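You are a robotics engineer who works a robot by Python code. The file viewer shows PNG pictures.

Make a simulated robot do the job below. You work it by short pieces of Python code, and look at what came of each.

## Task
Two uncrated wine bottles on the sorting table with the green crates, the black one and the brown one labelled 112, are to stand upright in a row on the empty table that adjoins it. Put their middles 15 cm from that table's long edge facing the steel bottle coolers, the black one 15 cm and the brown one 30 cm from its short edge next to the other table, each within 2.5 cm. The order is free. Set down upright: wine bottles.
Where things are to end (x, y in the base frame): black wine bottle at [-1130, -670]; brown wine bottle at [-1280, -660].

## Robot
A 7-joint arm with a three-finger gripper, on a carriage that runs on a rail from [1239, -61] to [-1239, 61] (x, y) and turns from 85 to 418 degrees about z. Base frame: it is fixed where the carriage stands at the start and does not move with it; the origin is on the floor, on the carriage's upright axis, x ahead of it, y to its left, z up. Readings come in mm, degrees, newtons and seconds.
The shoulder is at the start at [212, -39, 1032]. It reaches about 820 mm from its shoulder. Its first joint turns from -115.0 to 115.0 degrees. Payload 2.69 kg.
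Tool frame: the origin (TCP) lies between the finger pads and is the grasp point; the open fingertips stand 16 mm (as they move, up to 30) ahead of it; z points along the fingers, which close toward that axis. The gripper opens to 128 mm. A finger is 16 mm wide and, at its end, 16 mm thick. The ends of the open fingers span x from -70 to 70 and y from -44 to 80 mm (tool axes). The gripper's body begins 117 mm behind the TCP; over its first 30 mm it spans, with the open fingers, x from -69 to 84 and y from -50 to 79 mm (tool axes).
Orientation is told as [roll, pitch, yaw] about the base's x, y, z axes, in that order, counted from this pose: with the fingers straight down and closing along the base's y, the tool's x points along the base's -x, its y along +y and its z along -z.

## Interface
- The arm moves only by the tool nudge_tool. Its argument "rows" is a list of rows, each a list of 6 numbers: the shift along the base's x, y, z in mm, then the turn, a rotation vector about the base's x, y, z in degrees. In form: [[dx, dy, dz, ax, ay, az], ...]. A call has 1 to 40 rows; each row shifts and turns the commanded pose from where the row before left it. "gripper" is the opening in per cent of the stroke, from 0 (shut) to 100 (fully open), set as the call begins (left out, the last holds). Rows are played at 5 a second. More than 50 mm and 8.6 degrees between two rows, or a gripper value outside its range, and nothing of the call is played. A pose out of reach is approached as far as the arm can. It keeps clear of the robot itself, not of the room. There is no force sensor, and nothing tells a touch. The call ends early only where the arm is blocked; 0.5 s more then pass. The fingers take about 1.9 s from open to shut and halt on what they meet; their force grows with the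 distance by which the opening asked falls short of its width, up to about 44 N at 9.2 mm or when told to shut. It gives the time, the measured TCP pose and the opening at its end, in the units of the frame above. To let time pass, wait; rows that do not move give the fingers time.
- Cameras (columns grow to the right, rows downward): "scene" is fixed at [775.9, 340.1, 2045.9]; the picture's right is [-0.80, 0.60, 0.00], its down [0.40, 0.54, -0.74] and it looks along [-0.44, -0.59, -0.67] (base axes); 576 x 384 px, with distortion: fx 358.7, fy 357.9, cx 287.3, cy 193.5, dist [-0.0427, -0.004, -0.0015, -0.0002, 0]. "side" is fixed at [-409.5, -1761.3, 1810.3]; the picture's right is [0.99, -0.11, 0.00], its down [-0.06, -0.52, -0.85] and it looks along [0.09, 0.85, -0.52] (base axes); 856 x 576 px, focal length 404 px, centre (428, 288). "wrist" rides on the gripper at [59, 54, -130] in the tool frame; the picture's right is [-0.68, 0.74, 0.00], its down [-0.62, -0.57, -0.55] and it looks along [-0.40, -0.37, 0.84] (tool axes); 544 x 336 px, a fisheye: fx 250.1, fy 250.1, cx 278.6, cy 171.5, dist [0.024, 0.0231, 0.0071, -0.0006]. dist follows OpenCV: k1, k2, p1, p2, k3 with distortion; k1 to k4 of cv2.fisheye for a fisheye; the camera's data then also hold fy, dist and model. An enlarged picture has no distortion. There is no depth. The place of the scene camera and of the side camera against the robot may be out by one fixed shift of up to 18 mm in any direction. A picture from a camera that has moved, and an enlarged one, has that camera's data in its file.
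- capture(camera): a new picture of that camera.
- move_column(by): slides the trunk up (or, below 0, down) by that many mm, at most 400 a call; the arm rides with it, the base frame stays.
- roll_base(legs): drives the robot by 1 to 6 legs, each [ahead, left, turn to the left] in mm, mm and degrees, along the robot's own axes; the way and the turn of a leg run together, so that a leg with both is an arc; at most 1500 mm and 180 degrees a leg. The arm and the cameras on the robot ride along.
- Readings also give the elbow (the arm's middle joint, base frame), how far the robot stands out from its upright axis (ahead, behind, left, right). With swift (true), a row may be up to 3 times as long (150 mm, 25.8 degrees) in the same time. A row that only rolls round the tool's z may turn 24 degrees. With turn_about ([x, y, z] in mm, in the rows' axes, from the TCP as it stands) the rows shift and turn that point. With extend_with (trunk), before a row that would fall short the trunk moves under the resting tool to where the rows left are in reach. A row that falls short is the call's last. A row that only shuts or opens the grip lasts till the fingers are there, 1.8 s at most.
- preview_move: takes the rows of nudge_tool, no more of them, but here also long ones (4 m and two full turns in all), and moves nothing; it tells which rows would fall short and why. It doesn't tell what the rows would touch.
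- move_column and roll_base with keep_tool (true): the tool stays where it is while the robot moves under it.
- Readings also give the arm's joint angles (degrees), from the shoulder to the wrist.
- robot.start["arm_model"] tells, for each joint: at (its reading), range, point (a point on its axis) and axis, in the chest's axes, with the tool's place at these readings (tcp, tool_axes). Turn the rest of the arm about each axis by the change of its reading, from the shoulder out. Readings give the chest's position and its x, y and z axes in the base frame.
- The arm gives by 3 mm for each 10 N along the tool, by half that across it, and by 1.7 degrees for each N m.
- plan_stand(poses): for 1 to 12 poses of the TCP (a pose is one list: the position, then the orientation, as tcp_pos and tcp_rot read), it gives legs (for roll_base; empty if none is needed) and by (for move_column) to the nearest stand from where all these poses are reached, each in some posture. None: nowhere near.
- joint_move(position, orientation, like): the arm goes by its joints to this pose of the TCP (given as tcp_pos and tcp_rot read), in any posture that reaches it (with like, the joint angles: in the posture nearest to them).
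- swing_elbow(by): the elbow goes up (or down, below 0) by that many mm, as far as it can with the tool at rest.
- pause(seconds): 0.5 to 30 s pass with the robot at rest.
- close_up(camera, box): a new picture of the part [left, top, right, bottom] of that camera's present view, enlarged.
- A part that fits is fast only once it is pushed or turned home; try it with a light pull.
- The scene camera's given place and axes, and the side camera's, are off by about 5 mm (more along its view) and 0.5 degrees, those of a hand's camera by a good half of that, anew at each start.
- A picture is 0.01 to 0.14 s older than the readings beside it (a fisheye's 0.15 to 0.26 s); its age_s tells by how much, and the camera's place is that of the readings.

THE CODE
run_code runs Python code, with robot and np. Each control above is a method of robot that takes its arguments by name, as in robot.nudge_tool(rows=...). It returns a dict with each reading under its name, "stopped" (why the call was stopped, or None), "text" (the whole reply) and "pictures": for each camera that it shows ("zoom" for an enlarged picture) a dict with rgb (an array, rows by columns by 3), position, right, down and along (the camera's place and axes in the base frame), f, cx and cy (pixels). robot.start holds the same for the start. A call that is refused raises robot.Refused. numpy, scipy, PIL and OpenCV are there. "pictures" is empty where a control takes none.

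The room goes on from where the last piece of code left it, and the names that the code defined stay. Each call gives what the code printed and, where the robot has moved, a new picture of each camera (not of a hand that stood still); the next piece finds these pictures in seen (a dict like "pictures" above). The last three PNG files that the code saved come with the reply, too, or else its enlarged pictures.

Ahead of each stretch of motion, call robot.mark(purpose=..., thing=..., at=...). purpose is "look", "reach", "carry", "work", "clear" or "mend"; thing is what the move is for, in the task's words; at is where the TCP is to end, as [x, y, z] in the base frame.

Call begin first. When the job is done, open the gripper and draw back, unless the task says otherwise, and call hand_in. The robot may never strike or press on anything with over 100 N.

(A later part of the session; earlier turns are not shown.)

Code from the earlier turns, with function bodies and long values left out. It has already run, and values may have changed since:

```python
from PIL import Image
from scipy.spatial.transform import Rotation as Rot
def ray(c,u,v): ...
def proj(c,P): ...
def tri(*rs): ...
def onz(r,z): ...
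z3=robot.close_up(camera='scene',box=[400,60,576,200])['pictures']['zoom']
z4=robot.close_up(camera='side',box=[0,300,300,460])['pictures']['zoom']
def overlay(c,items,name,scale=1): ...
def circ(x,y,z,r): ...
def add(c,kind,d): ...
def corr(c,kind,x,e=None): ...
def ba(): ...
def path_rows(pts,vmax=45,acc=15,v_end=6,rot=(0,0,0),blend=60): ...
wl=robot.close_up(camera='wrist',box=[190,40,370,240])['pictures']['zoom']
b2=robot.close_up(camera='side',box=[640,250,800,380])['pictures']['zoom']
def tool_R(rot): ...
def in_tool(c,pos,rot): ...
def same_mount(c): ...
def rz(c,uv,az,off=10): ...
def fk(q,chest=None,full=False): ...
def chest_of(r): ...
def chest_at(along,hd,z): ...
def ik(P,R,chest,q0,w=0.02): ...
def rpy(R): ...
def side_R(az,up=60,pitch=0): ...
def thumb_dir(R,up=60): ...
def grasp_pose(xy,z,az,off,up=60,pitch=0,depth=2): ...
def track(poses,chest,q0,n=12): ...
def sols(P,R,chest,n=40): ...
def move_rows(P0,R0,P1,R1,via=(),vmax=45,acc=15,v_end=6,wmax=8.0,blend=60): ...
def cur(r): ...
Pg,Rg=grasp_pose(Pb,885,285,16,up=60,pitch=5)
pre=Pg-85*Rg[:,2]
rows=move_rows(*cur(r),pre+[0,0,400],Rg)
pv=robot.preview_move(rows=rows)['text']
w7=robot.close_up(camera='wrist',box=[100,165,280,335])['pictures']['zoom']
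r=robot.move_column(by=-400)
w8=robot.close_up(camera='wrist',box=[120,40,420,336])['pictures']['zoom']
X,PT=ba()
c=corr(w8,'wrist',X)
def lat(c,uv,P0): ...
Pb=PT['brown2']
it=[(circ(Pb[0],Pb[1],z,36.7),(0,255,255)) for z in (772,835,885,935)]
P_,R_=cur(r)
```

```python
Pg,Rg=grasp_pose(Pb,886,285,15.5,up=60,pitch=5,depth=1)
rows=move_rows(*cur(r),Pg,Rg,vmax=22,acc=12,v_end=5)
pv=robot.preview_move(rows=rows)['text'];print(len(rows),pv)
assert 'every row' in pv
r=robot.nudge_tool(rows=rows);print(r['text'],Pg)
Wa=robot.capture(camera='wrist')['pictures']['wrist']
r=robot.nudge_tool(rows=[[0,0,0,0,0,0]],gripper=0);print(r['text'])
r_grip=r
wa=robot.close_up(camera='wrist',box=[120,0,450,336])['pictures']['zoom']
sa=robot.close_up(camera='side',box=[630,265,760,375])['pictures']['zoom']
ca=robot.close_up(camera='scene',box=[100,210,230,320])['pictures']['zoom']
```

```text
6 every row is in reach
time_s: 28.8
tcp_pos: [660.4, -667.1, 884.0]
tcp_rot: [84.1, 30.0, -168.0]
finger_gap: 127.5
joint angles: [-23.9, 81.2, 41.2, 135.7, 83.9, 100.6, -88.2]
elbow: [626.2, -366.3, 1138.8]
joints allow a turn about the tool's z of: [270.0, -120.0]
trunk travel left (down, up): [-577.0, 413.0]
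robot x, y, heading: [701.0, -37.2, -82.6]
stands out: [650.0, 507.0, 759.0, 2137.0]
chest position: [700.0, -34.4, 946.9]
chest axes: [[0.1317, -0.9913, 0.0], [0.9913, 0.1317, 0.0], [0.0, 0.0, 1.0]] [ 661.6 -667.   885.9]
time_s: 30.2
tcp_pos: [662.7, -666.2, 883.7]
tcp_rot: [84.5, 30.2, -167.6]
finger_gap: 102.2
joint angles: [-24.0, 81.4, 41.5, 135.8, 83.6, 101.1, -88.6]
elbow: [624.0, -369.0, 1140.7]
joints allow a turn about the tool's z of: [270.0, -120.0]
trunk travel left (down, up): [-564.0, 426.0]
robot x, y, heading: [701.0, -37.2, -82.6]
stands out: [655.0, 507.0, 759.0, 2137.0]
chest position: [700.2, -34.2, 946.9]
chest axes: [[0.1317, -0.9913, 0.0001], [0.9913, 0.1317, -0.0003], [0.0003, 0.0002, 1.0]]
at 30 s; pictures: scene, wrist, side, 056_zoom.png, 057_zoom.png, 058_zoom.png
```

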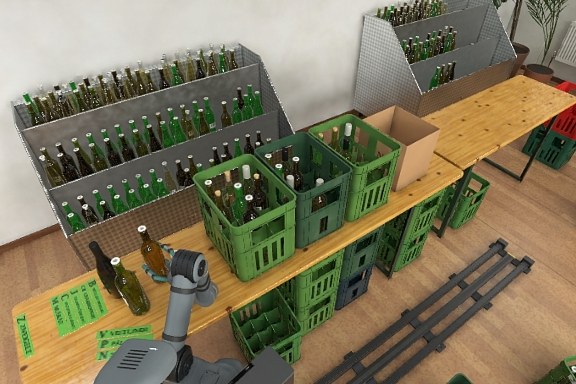

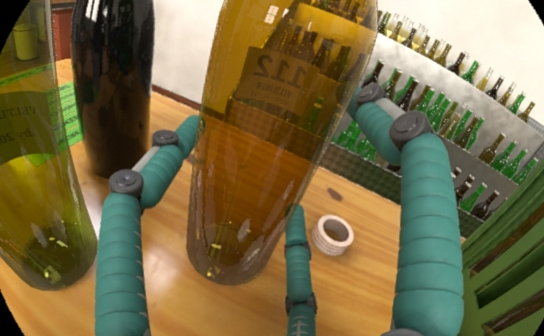

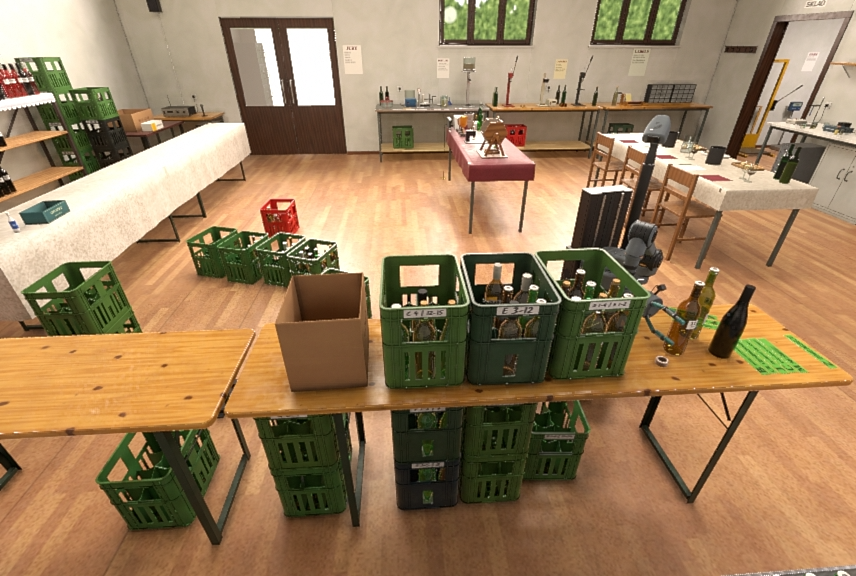

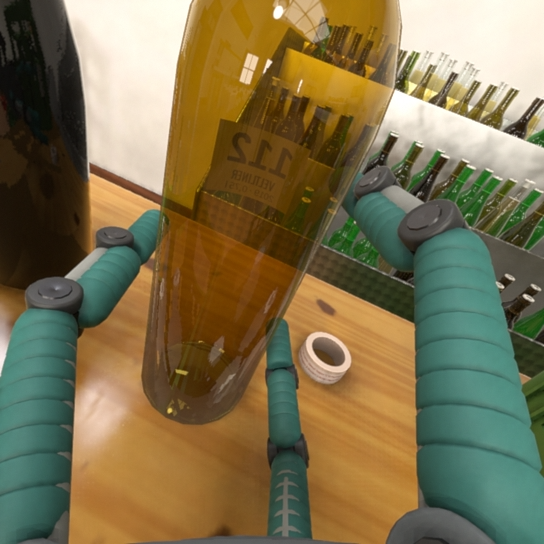

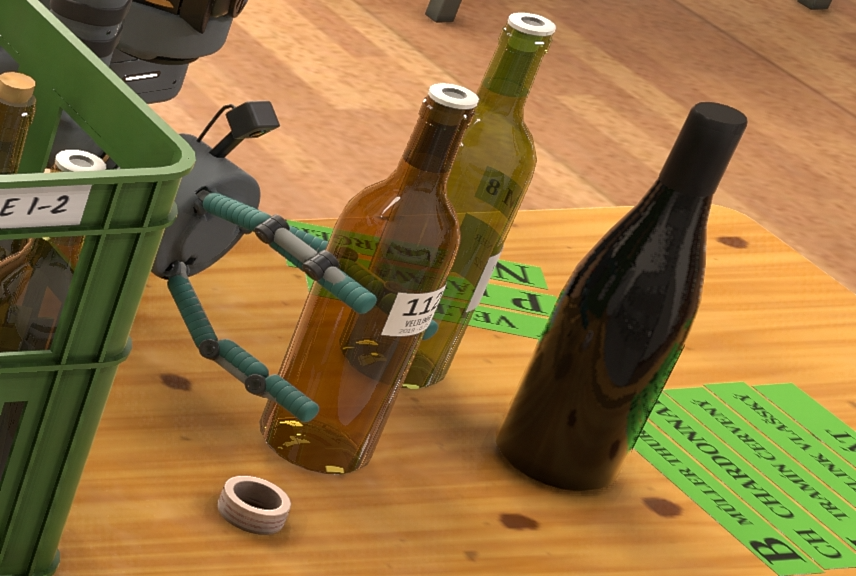

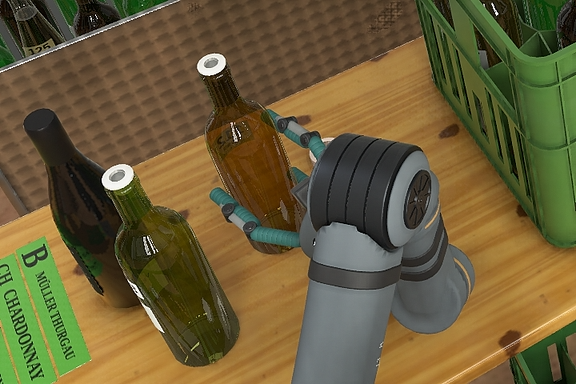

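```python
robot.mark(purpose='carry',thing='brown wine bottle labelled 112',at=[-1295,-660,886])
r=robot.nudge_tool(rows=[[0,0,d,0,0,0] for d in (3,6,7,4)]);print(r['text'])
wb=robot.close_up(camera='wrist',box=[120,0,450,336])['pictures']['zoom']
sb=robot.close_up(camera='side',box=[630,265,760,375])['pictures']['zoom']
r=robot.pause(seconds=1.5);print(r['text'])
wc_=robot.close_up(camera='wrist',box=[120,0,450,336])['pictures']['zoom']
sc_=robot.close_up(camera='side',box=[630,265,760,375])['pictures']['zoom']
Image.fromarray(np.hstack([wa['rgb'],wb['rgb'],wc_['rgb']])).save('w.png')
Image.fromarray(np.hstack([x['rgb'][40:540,160:560] for x in (sa,sb,sc_)])).save('s.png')
```

```text
time_s: 32.1
tcp_pos: [661.2, -667.0, 905.8]
tcp_rot: [84.1, 30.3, -168.0]
finger_gap: 101.8
joint angles: [-25.8, 83.4, 37.0, 135.2, 84.2, 98.1, -82.5]
elbow: [640.5, -353.0, 1159.6]
joints allow a turn about the tool's z of: [260.0, -120.0]
trunk travel left (down, up): [-564.0, 426.0]
robot x, y, heading: [701.0, -37.2, -82.6]
stands out: [655.0, 507.0, 759.0, 2137.0]
chest position: [700.2, -35.1, 948.6]
chest axes: [[0.1317, -0.9913, -0.001], [0.9913, 0.1317, 0.0001], [0.0001, -0.001, 1.0]]
time_s: 33.6
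tcp_pos: [661.0, -666.8, 905.8]
tcp_rot: [84.1, 30.3, -168.0]
finger_gap: 101.8
joint angles: [-25.8, 83.4, 37.0, 135.3, 84.1, 98.1, -82.5]
elbow: [640.5, -353.0, 1159.6]
trunk travel left (down, up): [-564.0, 426.0]
robot x, y, heading: [701.0, -37.2, -82.6]
stands out: [655.0, 507.0, 759.0, 2137.0]
chest position: [700.1, -35.2, 948.6]
chest axes: [[0.1317, -0.9913, -0.0012], [0.9913, 0.1317, 0.0002], [0.0, -0.0012, 1.0]]
at 34 s; pictures: scene, wrist, side, w.png, s.png
```

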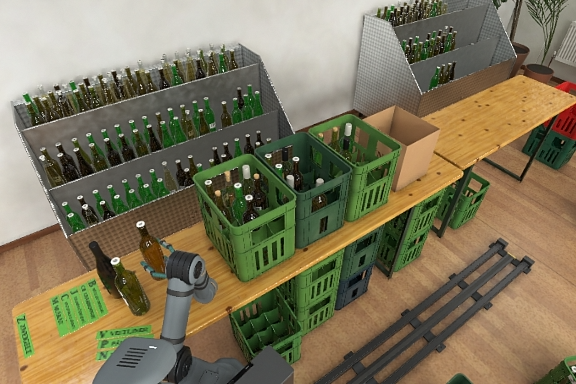

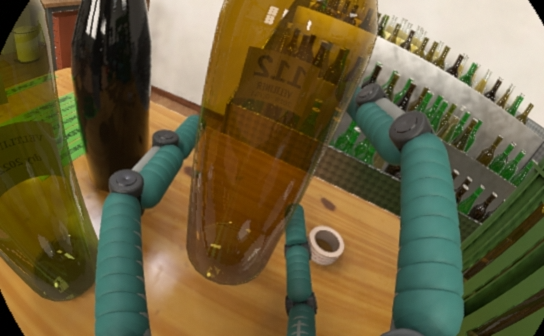

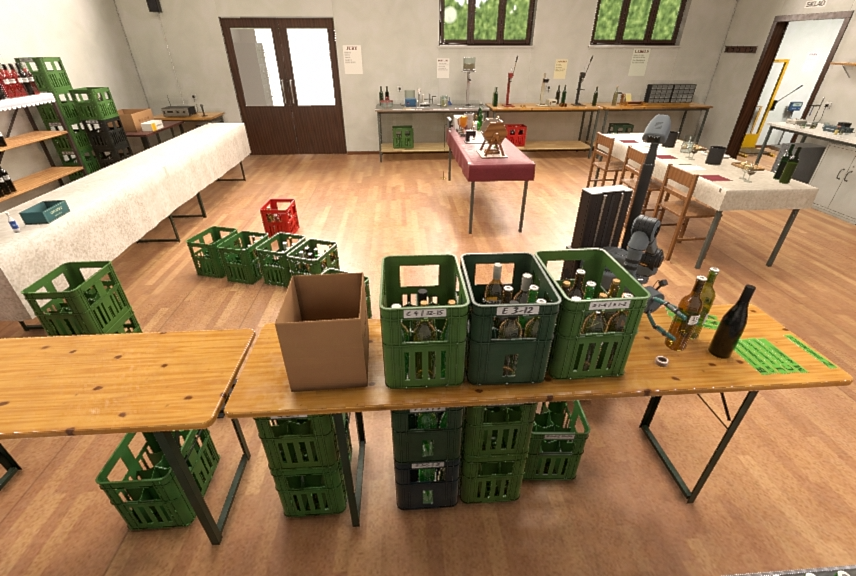

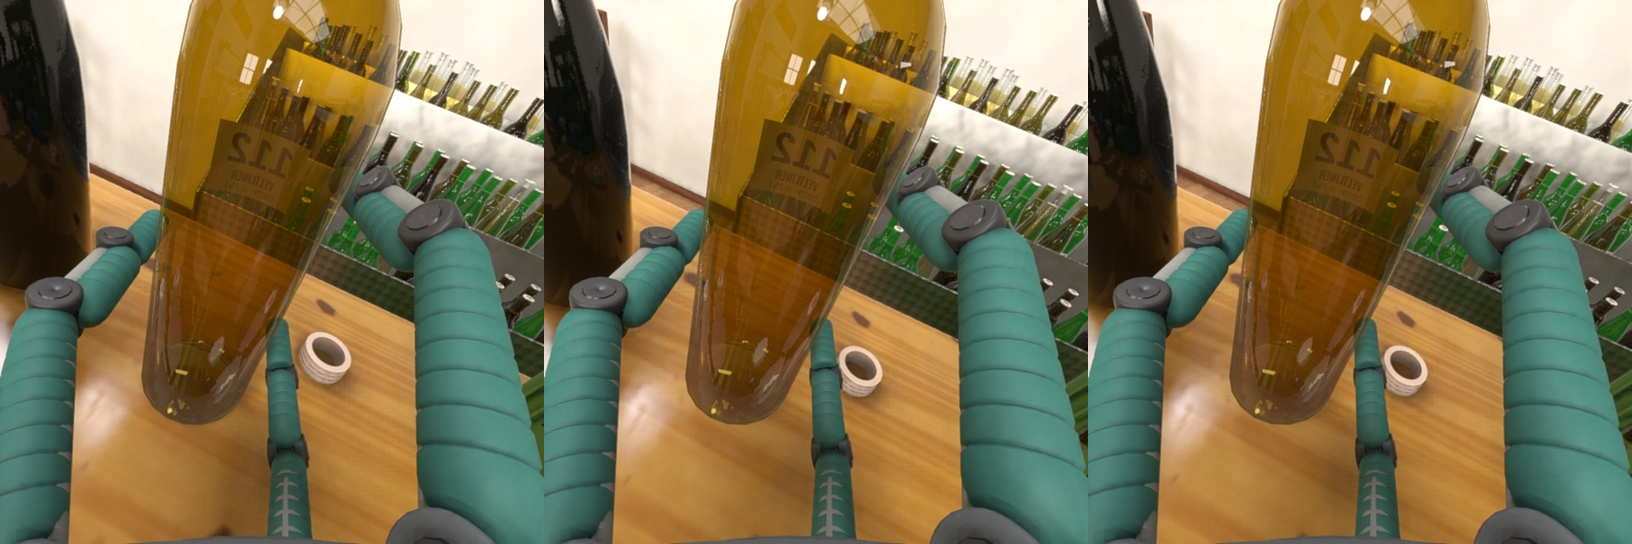

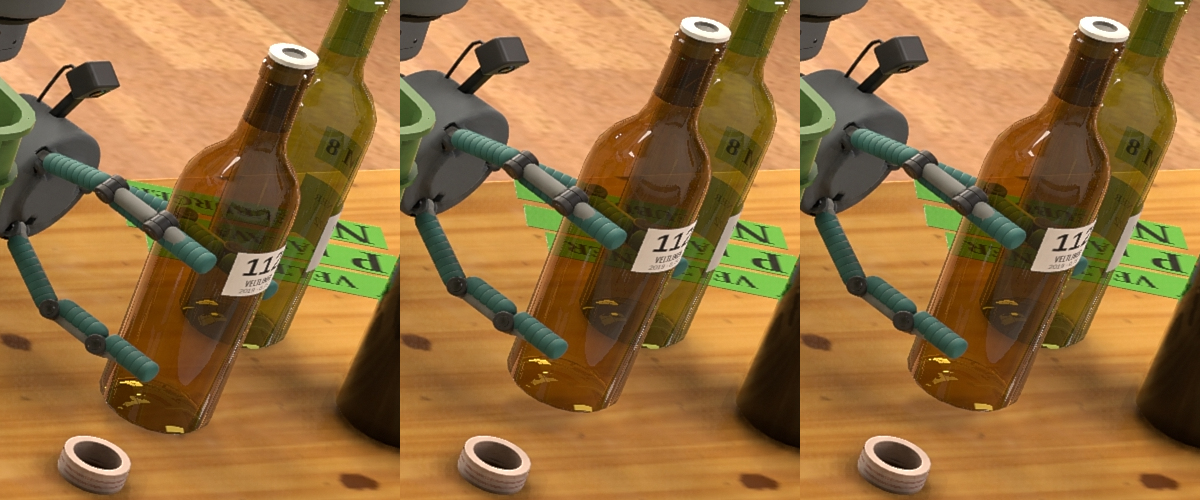

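```python
r=robot.move_column(by=380);print(r['text'])
wd=robot.close_up(camera='wrist',box=[120,0,450,336])['pictures']['zoom']
Image.fromarray(np.hstack([wa['rgb'],wd['rgb']])).save('w.png')
```

```text
time_s: 38.5
tcp_pos: [662.1, -668.0, 1285.4]
tcp_rot: [84.1, 30.3, -167.9]
finger_gap: 101.8
joint angles: [-27.5, 85.2, 36.9, 134.0, 84.1, 97.4, -80.9]
elbow: [644.7, -351.8, 1537.3]
trunk travel left (down, up): [-944.0, 46.0]
robot x, y, heading: [701.0, -37.2, -82.6]
stands out: [656.0, 507.0, 759.0, 2137.0]
chest position: [699.4, -35.0, 1327.2]
chest axes: [[0.1317, -0.9913, -0.0011], [0.9913, 0.1317, 0.0002], [0.0, -0.0011, 1.0]]
at 38 s; pictures: scene, wrist, side, w.png
```

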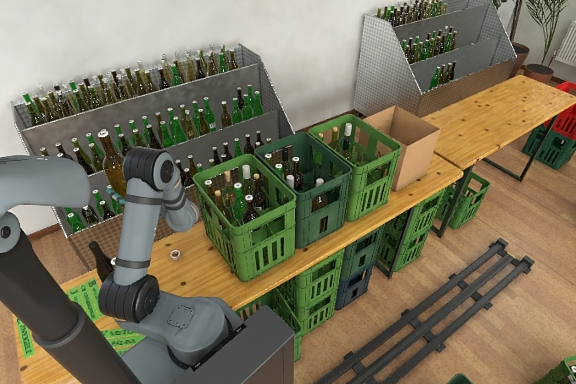

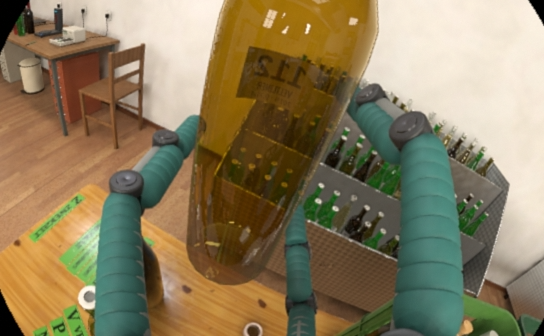

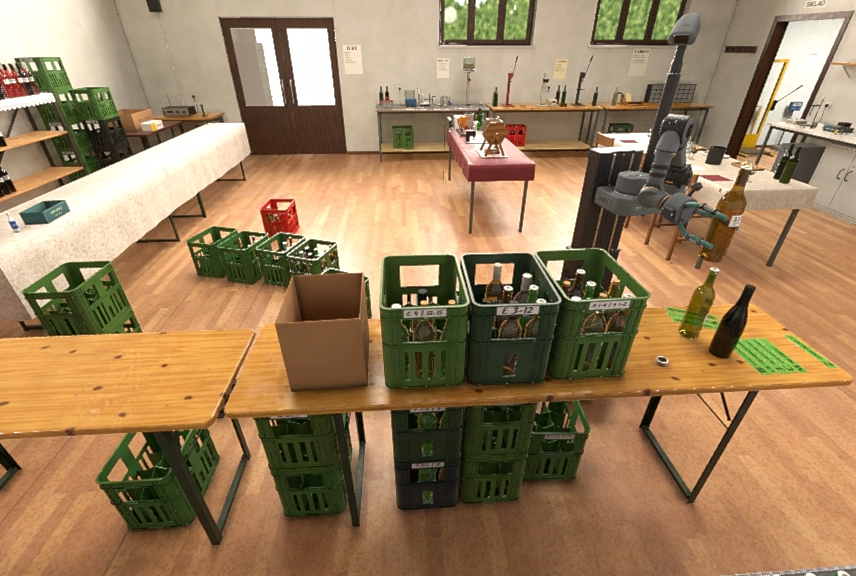

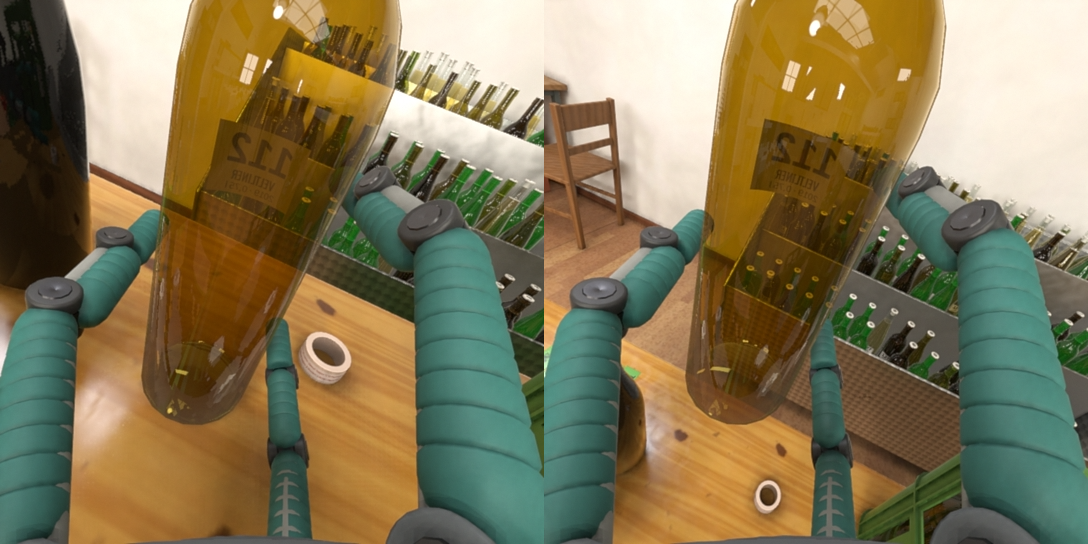

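```python
U=np.array([1239,-61])/np.hypot(1239,61)
def rail_legs(r,along,turn=0):
    x,y,h=r['robot x, y, heading'];d=along-np.array([x,y])@U
    n=int(np.ceil(abs(d)/1400));legs=[]
    for i in range(n):
        th=turn/n;k=1 if abs(th)<1e-6 else np.radians(th/2)/np.sin(np.radians(th/2))
        a=np.radians(h+th*(i+.5));v=U*d/n*k
        legs.append([float(v@[np.cos(a),np.sin(a)]),float(v@[-np.sin(a),np.cos(a)]),float(th)])
    return legs
legs=rail_legs(r,-1222);print(legs)
r=robot.roll_base(legs=legs);print(r['text'])
we=robot.close_up(camera='wrist',box=[120,0,450,336])['pictures']['zoom']
Image.fromarray(np.hstack([wa['rgb'],we['rgb']])).save('w.png')
```

```text
[[-170.66090312650874, -946.7316362037499, 0.0], [-170.66090312650874, -946.7316362037499, 0.0]]
time_s: 48.7
tcp_pos: [-1269.7, -571.6, 1284.9]
tcp_rot: [83.9, 30.1, -168.1]
finger_gap: 101.8
joint angles: [-27.8, 85.4, 36.6, 134.3, 84.8, 97.3, -81.1]
elbow: [-1287.3, -254.6, 1538.3]
trunk travel left (down, up): [-943.0, 47.0]
robot x, y, heading: [-1237.9, 61.7, -82.0]
stands out: [656.0, 218.0, 2662.0, 232.0]
chest position: [-1234.8, 58.4, 1327.7]
chest axes: [[0.1378, -0.9905, -0.0014], [0.9905, 0.1378, -0.0003], [0.0005, -0.0013, 1.0]]
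at 49 s; pictures: scene, wrist, side, w.png
```

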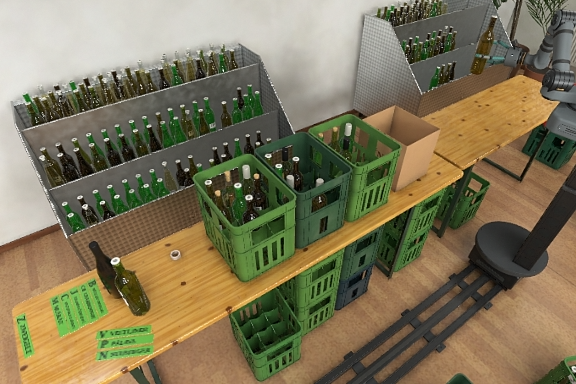

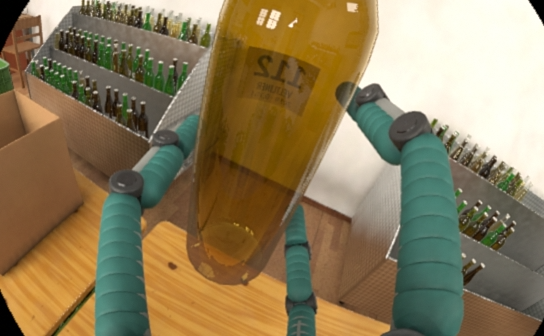

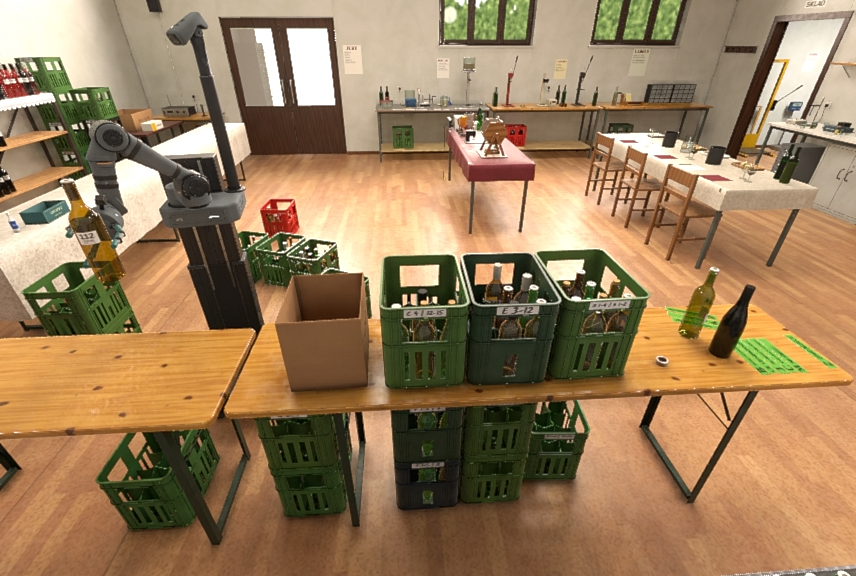

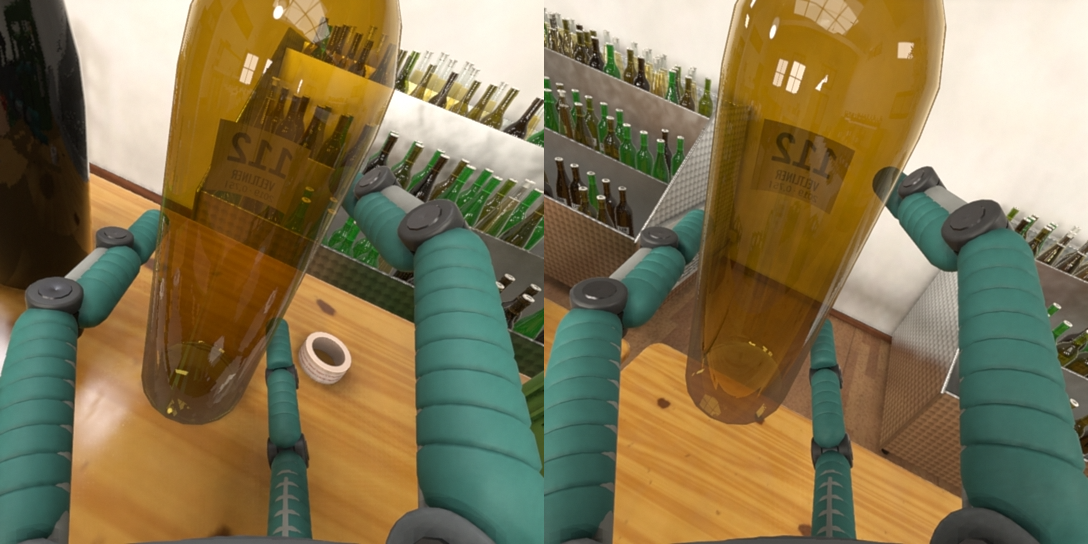

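```python
w9=robot.close_up(camera='wrist',box=[40,190,200,336])['pictures']['zoom']
w10=robot.close_up(camera='wrist',box=[230,230,420,336])['pictures']['zoom']
s9=robot.close_up(camera='side',box=[60,315,280,445])['pictures']['zoom']
c4=corr(z4,'side',X)
KN={'t1':(537,339),'t2':(468,246),'t3':(348,387),'t4':(279,311),'t5':(337,222),'t6':(207,207),'t7':(130,195)}
for k,uv in KN.items():
    P=onz(ray(c4,*uv),773.5);print(k,P,proj(corr(w9,'wrist',X),P),proj(corr(w10,'wrist',X),P),proj(corr(z3,'scene',X),P),proj(corr(s9,'side',X),P))
```

```text
t1 [-1105.   -706.4   773.5] [[483.  201.8]] [[-134.   198.2]] [[129.5 198.4]] [[499.  357.5]]
t2 [-1256.5  -527.    773.5] [[503.6 430.8]] [[-107.6  491.9]] [[231.6 210.2]] [[404.9 230.7]]
t3 [-1289.2  -757.5   773.5] [[627.2 226.1]] [[ 51.1 229.4]] [[158.6 165.6]] [[241.3 423. ]]
t4 [-1434.2  -622.7   773.5] [[699.4 391.8]] [[143.6 441.9]] [[239.  169.6]] [[147.2 319.3]]
t5 [-1450.9  -457.2   773.5] [[666.5 647.9]] [[101.4 770.5]] [[303.7 196. ]] [[226.3 198. ]]
t6 [-1642.6  -404.2   773.5] [[895.2 905.4]] [[ 394.9 1100.9]] [[365.9 179.8]] [[ 49.  177.5]]
t7 [-1763.9  -364.7   773.5] [[1088.4 1142.5]] [[ 642.9 1405.2]] [[406.2 170.9]] [[-55.9 161.2]]
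at 49 s; pictures: 073_zoom.png, 074_zoom.png, 075_zoom.png
```

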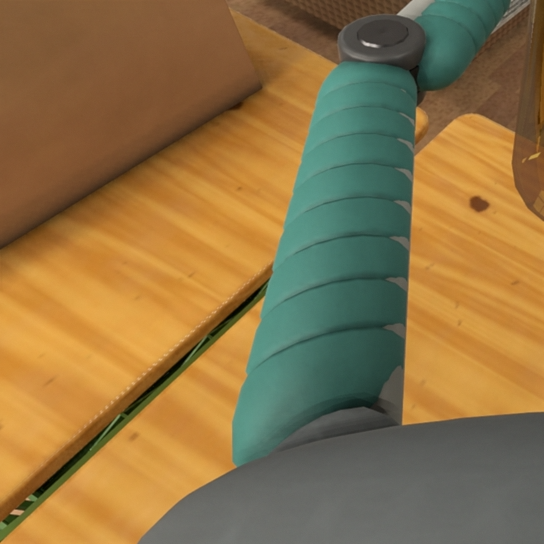

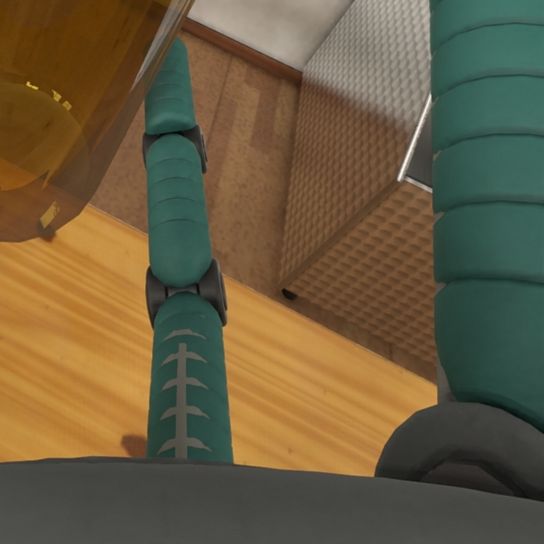

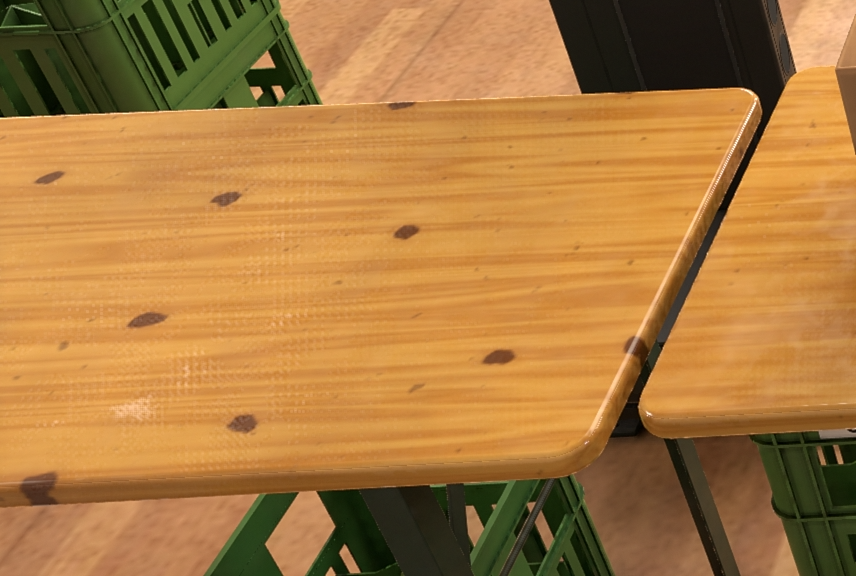

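```python
add(z4,'side',dict(t1=(537,339),t2=(468,246),t4=(279,311),t5=(337,222),t6=(207,207),t7=(130,195)))
add(z3,'scene',dict(t2=(230,210),t4=(239,169),t5=(304,196),t6=(365,179),t7=(406,171)))
add(w9,'wrist',dict(t1=(479,203)))
add(w10,'wrist',dict(t4=(137,446)))
X,PT=ba()
zt=np.mean([PT[k][2] for k in ('t1','t2','t4','t5')]);print(zt)
c9=corr(w9,'wrist',X);c10=corr(w10,'wrist',X);cs=corr(s9,'side',X)
Nn=np.array([-U[1],U[0]])
def an(P): return np.array([P[:2]@U,P[:2]@Nn])
print('long edge');
for c,uv in [(c10,(90,203)),(c10,(140,229)),(c10,(250,287)),(c10,(430,380)),(c9,(505,127)),(cs,(100,480)),(cs,(500,457))]: print(an(onz(ray(c,*uv),zt-3)))
print('short edge')
for c,uv in [(c9,(425,146)),(c9,(450,123)),(c9,(240,320)),(c9,(120,432)),(c9,(30,520)),(cs,(618,375)),(cs,(700,210))]: print(an(onz(ray(c,*uv),zt-3)))
print('given',an(np.array([-1130,-670])),an(np.array([-1280,-660])))
```

```text
cost 14.860556218132308 cams [ 0.6 -0.7  3.7 -0.3  0.1  0.5  0.3  1.   3.2 -0.1  0.4  0.2 -0.6  2.
 -0.9  0.2 -0.1 -0.1 -4.4 -1.9 -8.7]
black [ 840.6 -699.4 1072.3] [0.9 1.6 1.7]
brown [ 679.8 -669.4 1076.9] [0.8 1.5 1.8]
brown2 [ 676.4 -661.9 1076.7] [0.8 1.6 1.8]
green [ 799.2 -576.3 1076. ] [0.9 1.5 1.8]
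k1 [ 619.1 -580.4  774. ] [0.8 1.4 2.1]
k2 [ 586.5 -810.4  774. ] [0.9 1.6 2. ]
k3 [ 768.7 -758.3  775.2] [0.9 1.7 2.1]
t1 [-1101.3  -703.3   773. ] [2.  2.9 4.3]
t2 [-1251.   -525.6   773.9] [3.  3.6 5.7]
t4 [-1429.9  -618.8   772.9] [2.3 2.4 5.7]
t5 [-1447.2  -452.8   772. ] [3.6 3.8 6.1]
t6 [-1636.2  -402.2   773.8] [4.4 4.  6.6]
t7 [-1759.   -360.6   772. ] [5.  4.1 6.9]
tape [ 584.7 -727.4  791.2] [0.8 1.6 2. ]
772.9330160256769
long edge
[-1277.  -870.]
[-1340.   -869.9]
[-1475.1  -868.8]
[-1685.3  -869.1]
[-1020.2  -869.4]
[-1328.1  -866.1]
[-1019.9  -864.1]
short edge
[-952.6 -789.6]
[-953.1 -835.2]
[-953.2 -562.9]
[-952.9 -476.4]
[-955.  -426.7]
[-957. -781.]
[-955.8 -570.3]
given [-1095.7  -724.8] [-1246.   -722.1]
at 49 s; pictures: none, as the robot has not moved
```

```python
Tb=np.array([-1282.5,-659.]);Tk=np.array([-1132.5,-667.])
Pgr,Rgr=cur(r_grip)
offb=np.r_[PT['brown2'][:2],Pgr[2]]-Pgr;print(offb)
Pp=np.r_[Tb,Pgr[2]-1.5]-offb
robot.mark(purpose='carry',thing='brown wine bottle labelled 112',at=[float(v) for v in Pp])
r=robot.move_column(by=-320);print(r['text'])
rows=move_rows(*cur(r),Pp,Rgr,via=[Pp+[0,0,50]],vmax=24,acc=8,v_end=2,blend=35)
pv=robot.preview_move(rows=rows)['text'];print(len(rows),pv,np.round(np.array(rows)[:,:3],1).tolist())
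assert 'every row' in pv
r=robot.nudge_tool(rows=rows);print(r['text'],Pp)
wf=robot.close_up(camera='wrist',box=[120,0,450,336])['pictures']['zoom']
sf=robot.close_up(camera='side',box=[50,270,200,410])['pictures']['zoom']
Image.fromarray(np.hstack([wa['rgb'],wf['rgb']])).save('w.png')
overlay(corr(sf,'side',X),[(circ(*Tb,773,36.5),(0,255,255)),(circ(*Tb,1076,15),(0,255,255))],'s.png',1.5)
```

```text
[13.7  4.3  0. ]
time_s: 53.2
tcp_pos: [-1269.5, -571.5, 965.4]
tcp_rot: [83.9, 30.1, -168.1]
finger_gap: 101.8
joint angles: [-27.2, 84.9, 36.2, 134.8, 84.7, 97.3, -81.2]
elbow: [-1288.5, -256.1, 1214.9]
trunk travel left (down, up): [-623.0, 367.0]
robot x, y, heading: [-1238.0, 61.7, -82.0]
stands out: [655.0, 218.0, 2663.0, 232.0]
chest position: [-1234.6, 59.9, 1005.9]
chest axes: [[0.1377, -0.9905, -0.001], [0.9905, 0.1377, 0.0002], [-0.0001, -0.001, 1.0]]
10 every row is in reach [[-1.4, -4.7, -1.7], [-3.3, -11.4, -4.1], [-5.3, -18.1, -6.6], [-5.8, -20.1, -7.3], [-5.6, -19.3, -9.1], [-4.0, -13.7, -16.6], [-1.2, -4.1, -16.7], [-0.1, -0.3, -12.2], [0.0, 0.0, -7.0], [0.0, 0.0, -1.8]]
time_s: 55.3
tcp_pos: [-1296.7, -665.1, 884.0]
tcp_rot: [84.8, 30.3, -167.5]
finger_gap: 101.8
joint angles: [-21.6, 69.8, 57.8, 111.4, 94.6, 95.1, -79.2]
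elbow: [-1319.0, -335.5, 1126.9]
joints allow a turn about the tool's z of: [270.0, -170.0]
trunk travel left (down, up): [-623.0, 367.0]
robot x, y, heading: [-1238.0, 61.7, -82.0]
stands out: [743.0, 219.0, 2662.0, 253.0]
chest position: [-1234.4, 60.2, 1006.0]
chest axes: [[0.1378, -0.9905, -0.0007], [0.9905, 0.1378, -0.0001], [0.0001, -0.0006, 1.0]] [-1296.2  -663.3   882.2]
at 55 s; pictures: scene, wrist, side, w.png, s.png
```

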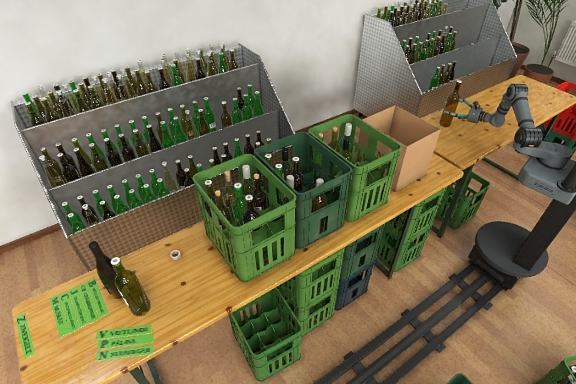

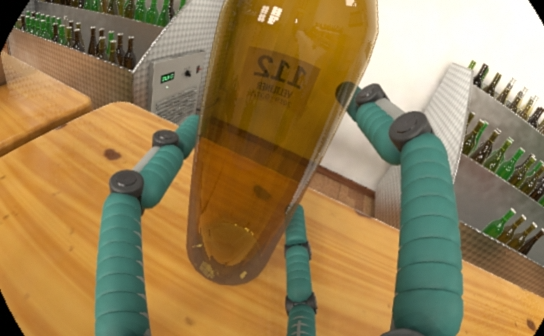

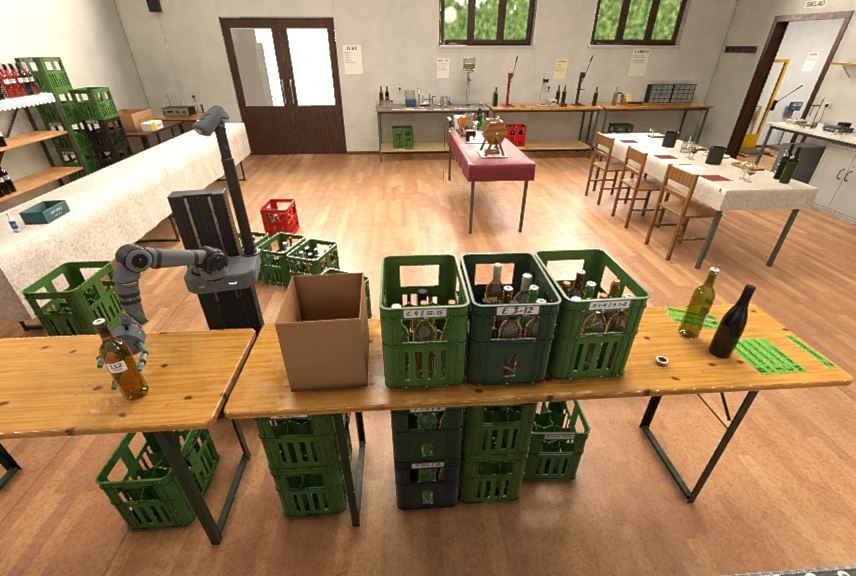

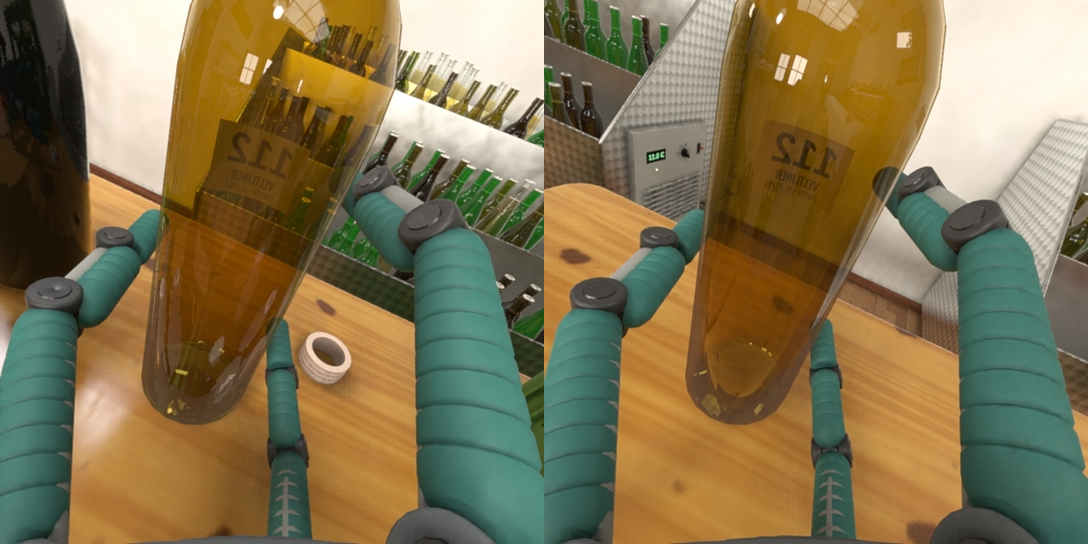

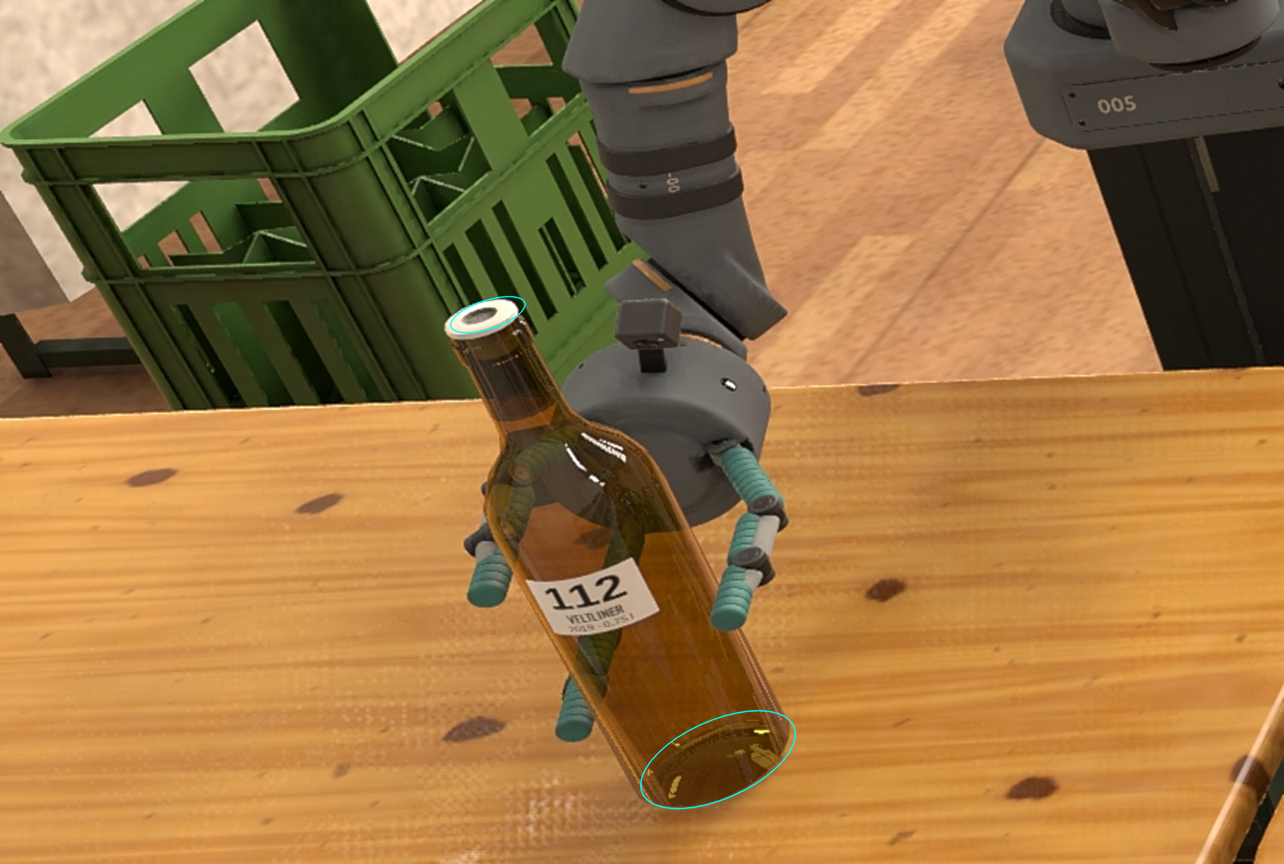

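```python
def traj(keys,vmax=45,acc=15,v_end=6,wmax=8.0,blend=60):
    R0=keys[0][1];kk=vmax/wmax
    pts=[np.r_[P,kk*np.degrees(Rot.from_matrix(R@R0.T).as_rotvec())] for P,R in keys]
    dense=[pts[0]]
    for i in range(1,len(pts)-1):
        a,b,c=pts[i-1],pts[i],pts[i+1]
        bl=blend[i-1] if hasattr(blend,'__len__') else blend
        r_=min(bl,np.linalg.norm(b-a)/(1 if i==1 else 2),np.linalg.norm(c-b)/(1 if i==len(pts)-2 else 2))*0.999
        p0=b+(a-b)/np.linalg.norm(a-b)*r_;p1=b+(c-b)/np.linalg.norm(c-b)*r_
        for t in np.linspace(0,1,15): dense.append((1-t)**2*p0+2*t*(1-t)*b+t*t*p1)
    dense.append(pts[-1]);dense=np.array(dense);dd=np.diff(dense,axis=0)
    sl=np.r_[0,np.cumsum(np.maximum(np.linalg.norm(dd[:,:3],axis=1),np.linalg.norm(dd[:,3:],axis=1)))];L=sl[-1]
    for n in range(1,41):
        i=np.arange(n);v=np.minimum(np.minimum(acc*(i+0.7),v_end+acc*0.7*(n-1-i)),vmax)
        if v.sum()>=L:break
    ss=np.r_[0,np.cumsum(v*L/v.sum())]
    Q=np.stack([np.interp(ss,sl,dense[:,k]) for k in range(6)],1)
    poses=[(q[:3],Rot.from_rotvec(np.radians(q[3:]/kk)).as_matrix()@R0) for q in Q]
    rows=[[*map(float,b[0]-a[0]),*map(float,np.degrees(Rot.from_matrix(b[1]@a[1].T).as_rotvec()))] for a,b in zip(poses,poses[1:])]
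    return rows,poses
Pk=PT['black']
Pgk,Rgk=grasp_pose(Pk,860,211,16,up=60,pitch=12,depth=1)
prek=Pgk-95*Rgk[:,2]
AK=930
print(Pgk,prek,an(prek))
P0,R0=cur(r);a_now=np.array(r['robot x, y, heading'][:2])@U
top=prek+np.r_[U*(a_now-AK),0];top[2]=1265
back=P0-95*np.r_[R0[:2,2],0]+[0,0,10]
rows_back,poses=traj([(P0,R0),(back,R0),(top,Rgk)],vmax=45,acc=12,blend=40)
print(top,len(rows_back),robot.preview_move(rows=rows_back)['text'])
def hand_pts(P,R,rr=72):
    out=[]
    for a in (330,90,210):
        e=np.array([np.cos(np.radians(a)),np.sin(np.radians(a)),0])
        for rad,z in [(rr,8),(rr,-10),(rr+6,-25),(rr+2,-45),(rr+8,-66),((rr+47)/2,-95)]: out.append(P+R@(e*rad+[0,0,z]))
    return np.array(out)
q=np.array(r['joint angles']);ch=chest_of(r)
for P,R in poses:
    q,e=ik(P,R,ch,q);h=hand_pts(P,R)
    print(P,q,round(e,1),'to brown',round(np.min(np.linalg.norm(h[:,:2]-Tb,axis=1))-36.5-9,1),'wrist',fk(q,ch,True)[2][5])
chk=chest_at(AK,-82,1006)
for qq,e in track([(prek,Rgk),(Pgk,Rgk)],chk,q,4): print(qq,round(e,1),fk(qq,chk,True)[2][[1,3,5]].ravel())
```

```text
[ 831.5 -686.2  859.8] [ 911.2 -638.3  879.5] [ 941.5 -592.8]
[-1255.7  -531.6  1265. ] 16 would fall short: row 9, 10, 11, 12, 13, 14, 15, 16 (row 9: joint 5 at its end (1 is at the shoulder); short by 14.0 mm and 3.0 degrees; another posture of the arm reaches the last pose; with extend_with the robot looks for a place from which the rows are in reach)
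[-1296.7  -665.1   884. ] [-21.5  69.7  58.  111.1  94.6  95.1 -79.2] 0.0 to brown 5.6 wrist [-1369.6  -395.6   905.9]
[-1298.7  -657.5   884.8] [-21.7  71.1  57.6 112.3  93.3  95.9 -80.1] 0.0 to brown 5.4 wrist [-1371.7  -388.1   906.8]
[-1303.7  -639.2   886.8] [-22.   74.3  56.6 115.1  89.9  97.7 -82.1] 0.0 to brown 7.6 wrist [-1376.6  -369.7   908.8]
[-1311.6  -610.    890.1] [-22.4  79.4  55.3 119.   84.5 100.  -85.2] 0.0 to brown 21.2 wrist [-1384.4  -340.5   912. ]
[-1318.2  -574.7   908. ] [-24.2  86.3  50.3 126.9  81.9 101.4 -88.2] 0.0 to brown 48.1 wrist [-1377.6  -302.1   931.3]
[-1312.3  -567.8   945.6] [-28.3  87.2  40.1 136.5  93.3  99.4 -86.7] 0.0 to brown 53.4 wrist [-1336.1  -290.1   972.3]
[-1305.7  -563.6   983.1] [-31.5  84.8  28.9 143.6 108.3  93.7 -81.7] 0.0 to brown 51.5 wrist [-1293.3  -285.5  1013.5]
[-1299.   -559.3  1020.5] [-35.3  80.8  17.4 146.7 127.1  81.7 -74.2] 0.0 to brown 49.7 wrist [-1250.9  -285.6  1054.7]
[-1292.4  -555.1  1057.9] [-40.8  77.1   7.6 144.5 149.3  64.3 -69.7] 0.0 to brown 47.9 wrist [-1209.3  -290.4  1096.1]
[-1285.8  -550.9  1095.3] [-54.9  87.3   5.7 133.7 164.   48.2 -68.5] 15.0 to brown 46.1 wrist [-1186.9  -291.2  1133.6]
[-1279.2  -546.6  1132.8] [-55.   89.7  -0.8 129.3 164.   34.4 -60.3] 51.8 to brown 44.2 wrist [-1192.5  -281.1  1175.6]
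[-1272.5  -542.4  1170.2] [-55.   90.1  -6.5 117.8 164.    9.4 -45.2] 84.2 to brown 42.4 wrist [-1192.3  -277.7  1243.2]
[-1266.7  -538.7  1203.1] [-77.   84.5  13.5  90.1 106.2 -53.5  53.4] 0.0 to brown 40.9 wrist [-1067.2  -349.4  1256.1]
[-1262.1  -535.7  1229.1] [-73.4  77.3  14.9  81.2 117.2 -64.8  47.7] 0.0 to brown 39.8 wrist [-1046.6  -365.7  1284.3]
[-1258.7  -533.6  1248. ] [-70.4  71.8  16.7  73.5 123.7 -73.8  45. ] 0.0 to brown 39.1 wrist [-1032.6  -378.5  1304.9]
[-1256.6  -532.2  1260. ] [-68.2  68.1  18.2  68.1 127.2 -79.7  43.6] 0.0 to brown 38.7 wrist [-1024.3  -387.   1317.8]
[-1255.7  -531.6  1265. ] [-67.2  66.5  18.9  65.7 128.6 -82.3  43.1] 0.0 to brown 38.5 wrist [-1021.   -390.6  1323.2]
[-77.1  77.6  23.6  81.9 117.5 -76.   62.9] 0.0 [1093.7 -118.5  986.  1112.9 -264.2 1255.2 1143.6 -496.3 1227.1]
[-84.   84.8  32.9  90.1 108.4 -75.   82. ] 0.0 [1094.1  -99.6  986.  1117.4 -283.5 1228.1 1144.4 -496.6 1130.7]
[-88.4  89.1  45.4  92.1 102.1 -76.9  98.8] 0.0 [1093.3  -87.8  986.  1122.1 -315.1 1182.6 1145.2 -496.9 1034.2]
[-89.7  90.4  60.   89.   98.4 -80.  112. ] 0.0 [1092.8  -84.   986.  1126.7 -348.  1119.4 1145.9 -497.3  937.8]
[-87.2  90.8  61.2  87.5  95.2 -78.1 111.5] 0.0 [1093.6  -90.8  986.  1114.3 -358.5 1113.8 1126.  -509.2  932.8]
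[-84.6  91.   62.4  85.9  92.1 -76.2 110.9] 0.0 [1094.1  -98.1  986.  1101.7 -368.8 1107.8 1106.1 -521.2  927.9]
[-81.7  90.8  63.8  84.   89.1 -74.3 110.3] 0.0 [1094.2 -105.9  986.  1089.  -379.  1101.4 1086.2 -533.2  922.9]
[-78.7  90.4  65.2  81.8  86.3 -72.4 109.5] 0.0 [1094.  -114.3  986.  1076.3 -389.1 1094.6 1066.3 -545.1  918. ]
at 55 s; pictures: scene, wrist, side
```

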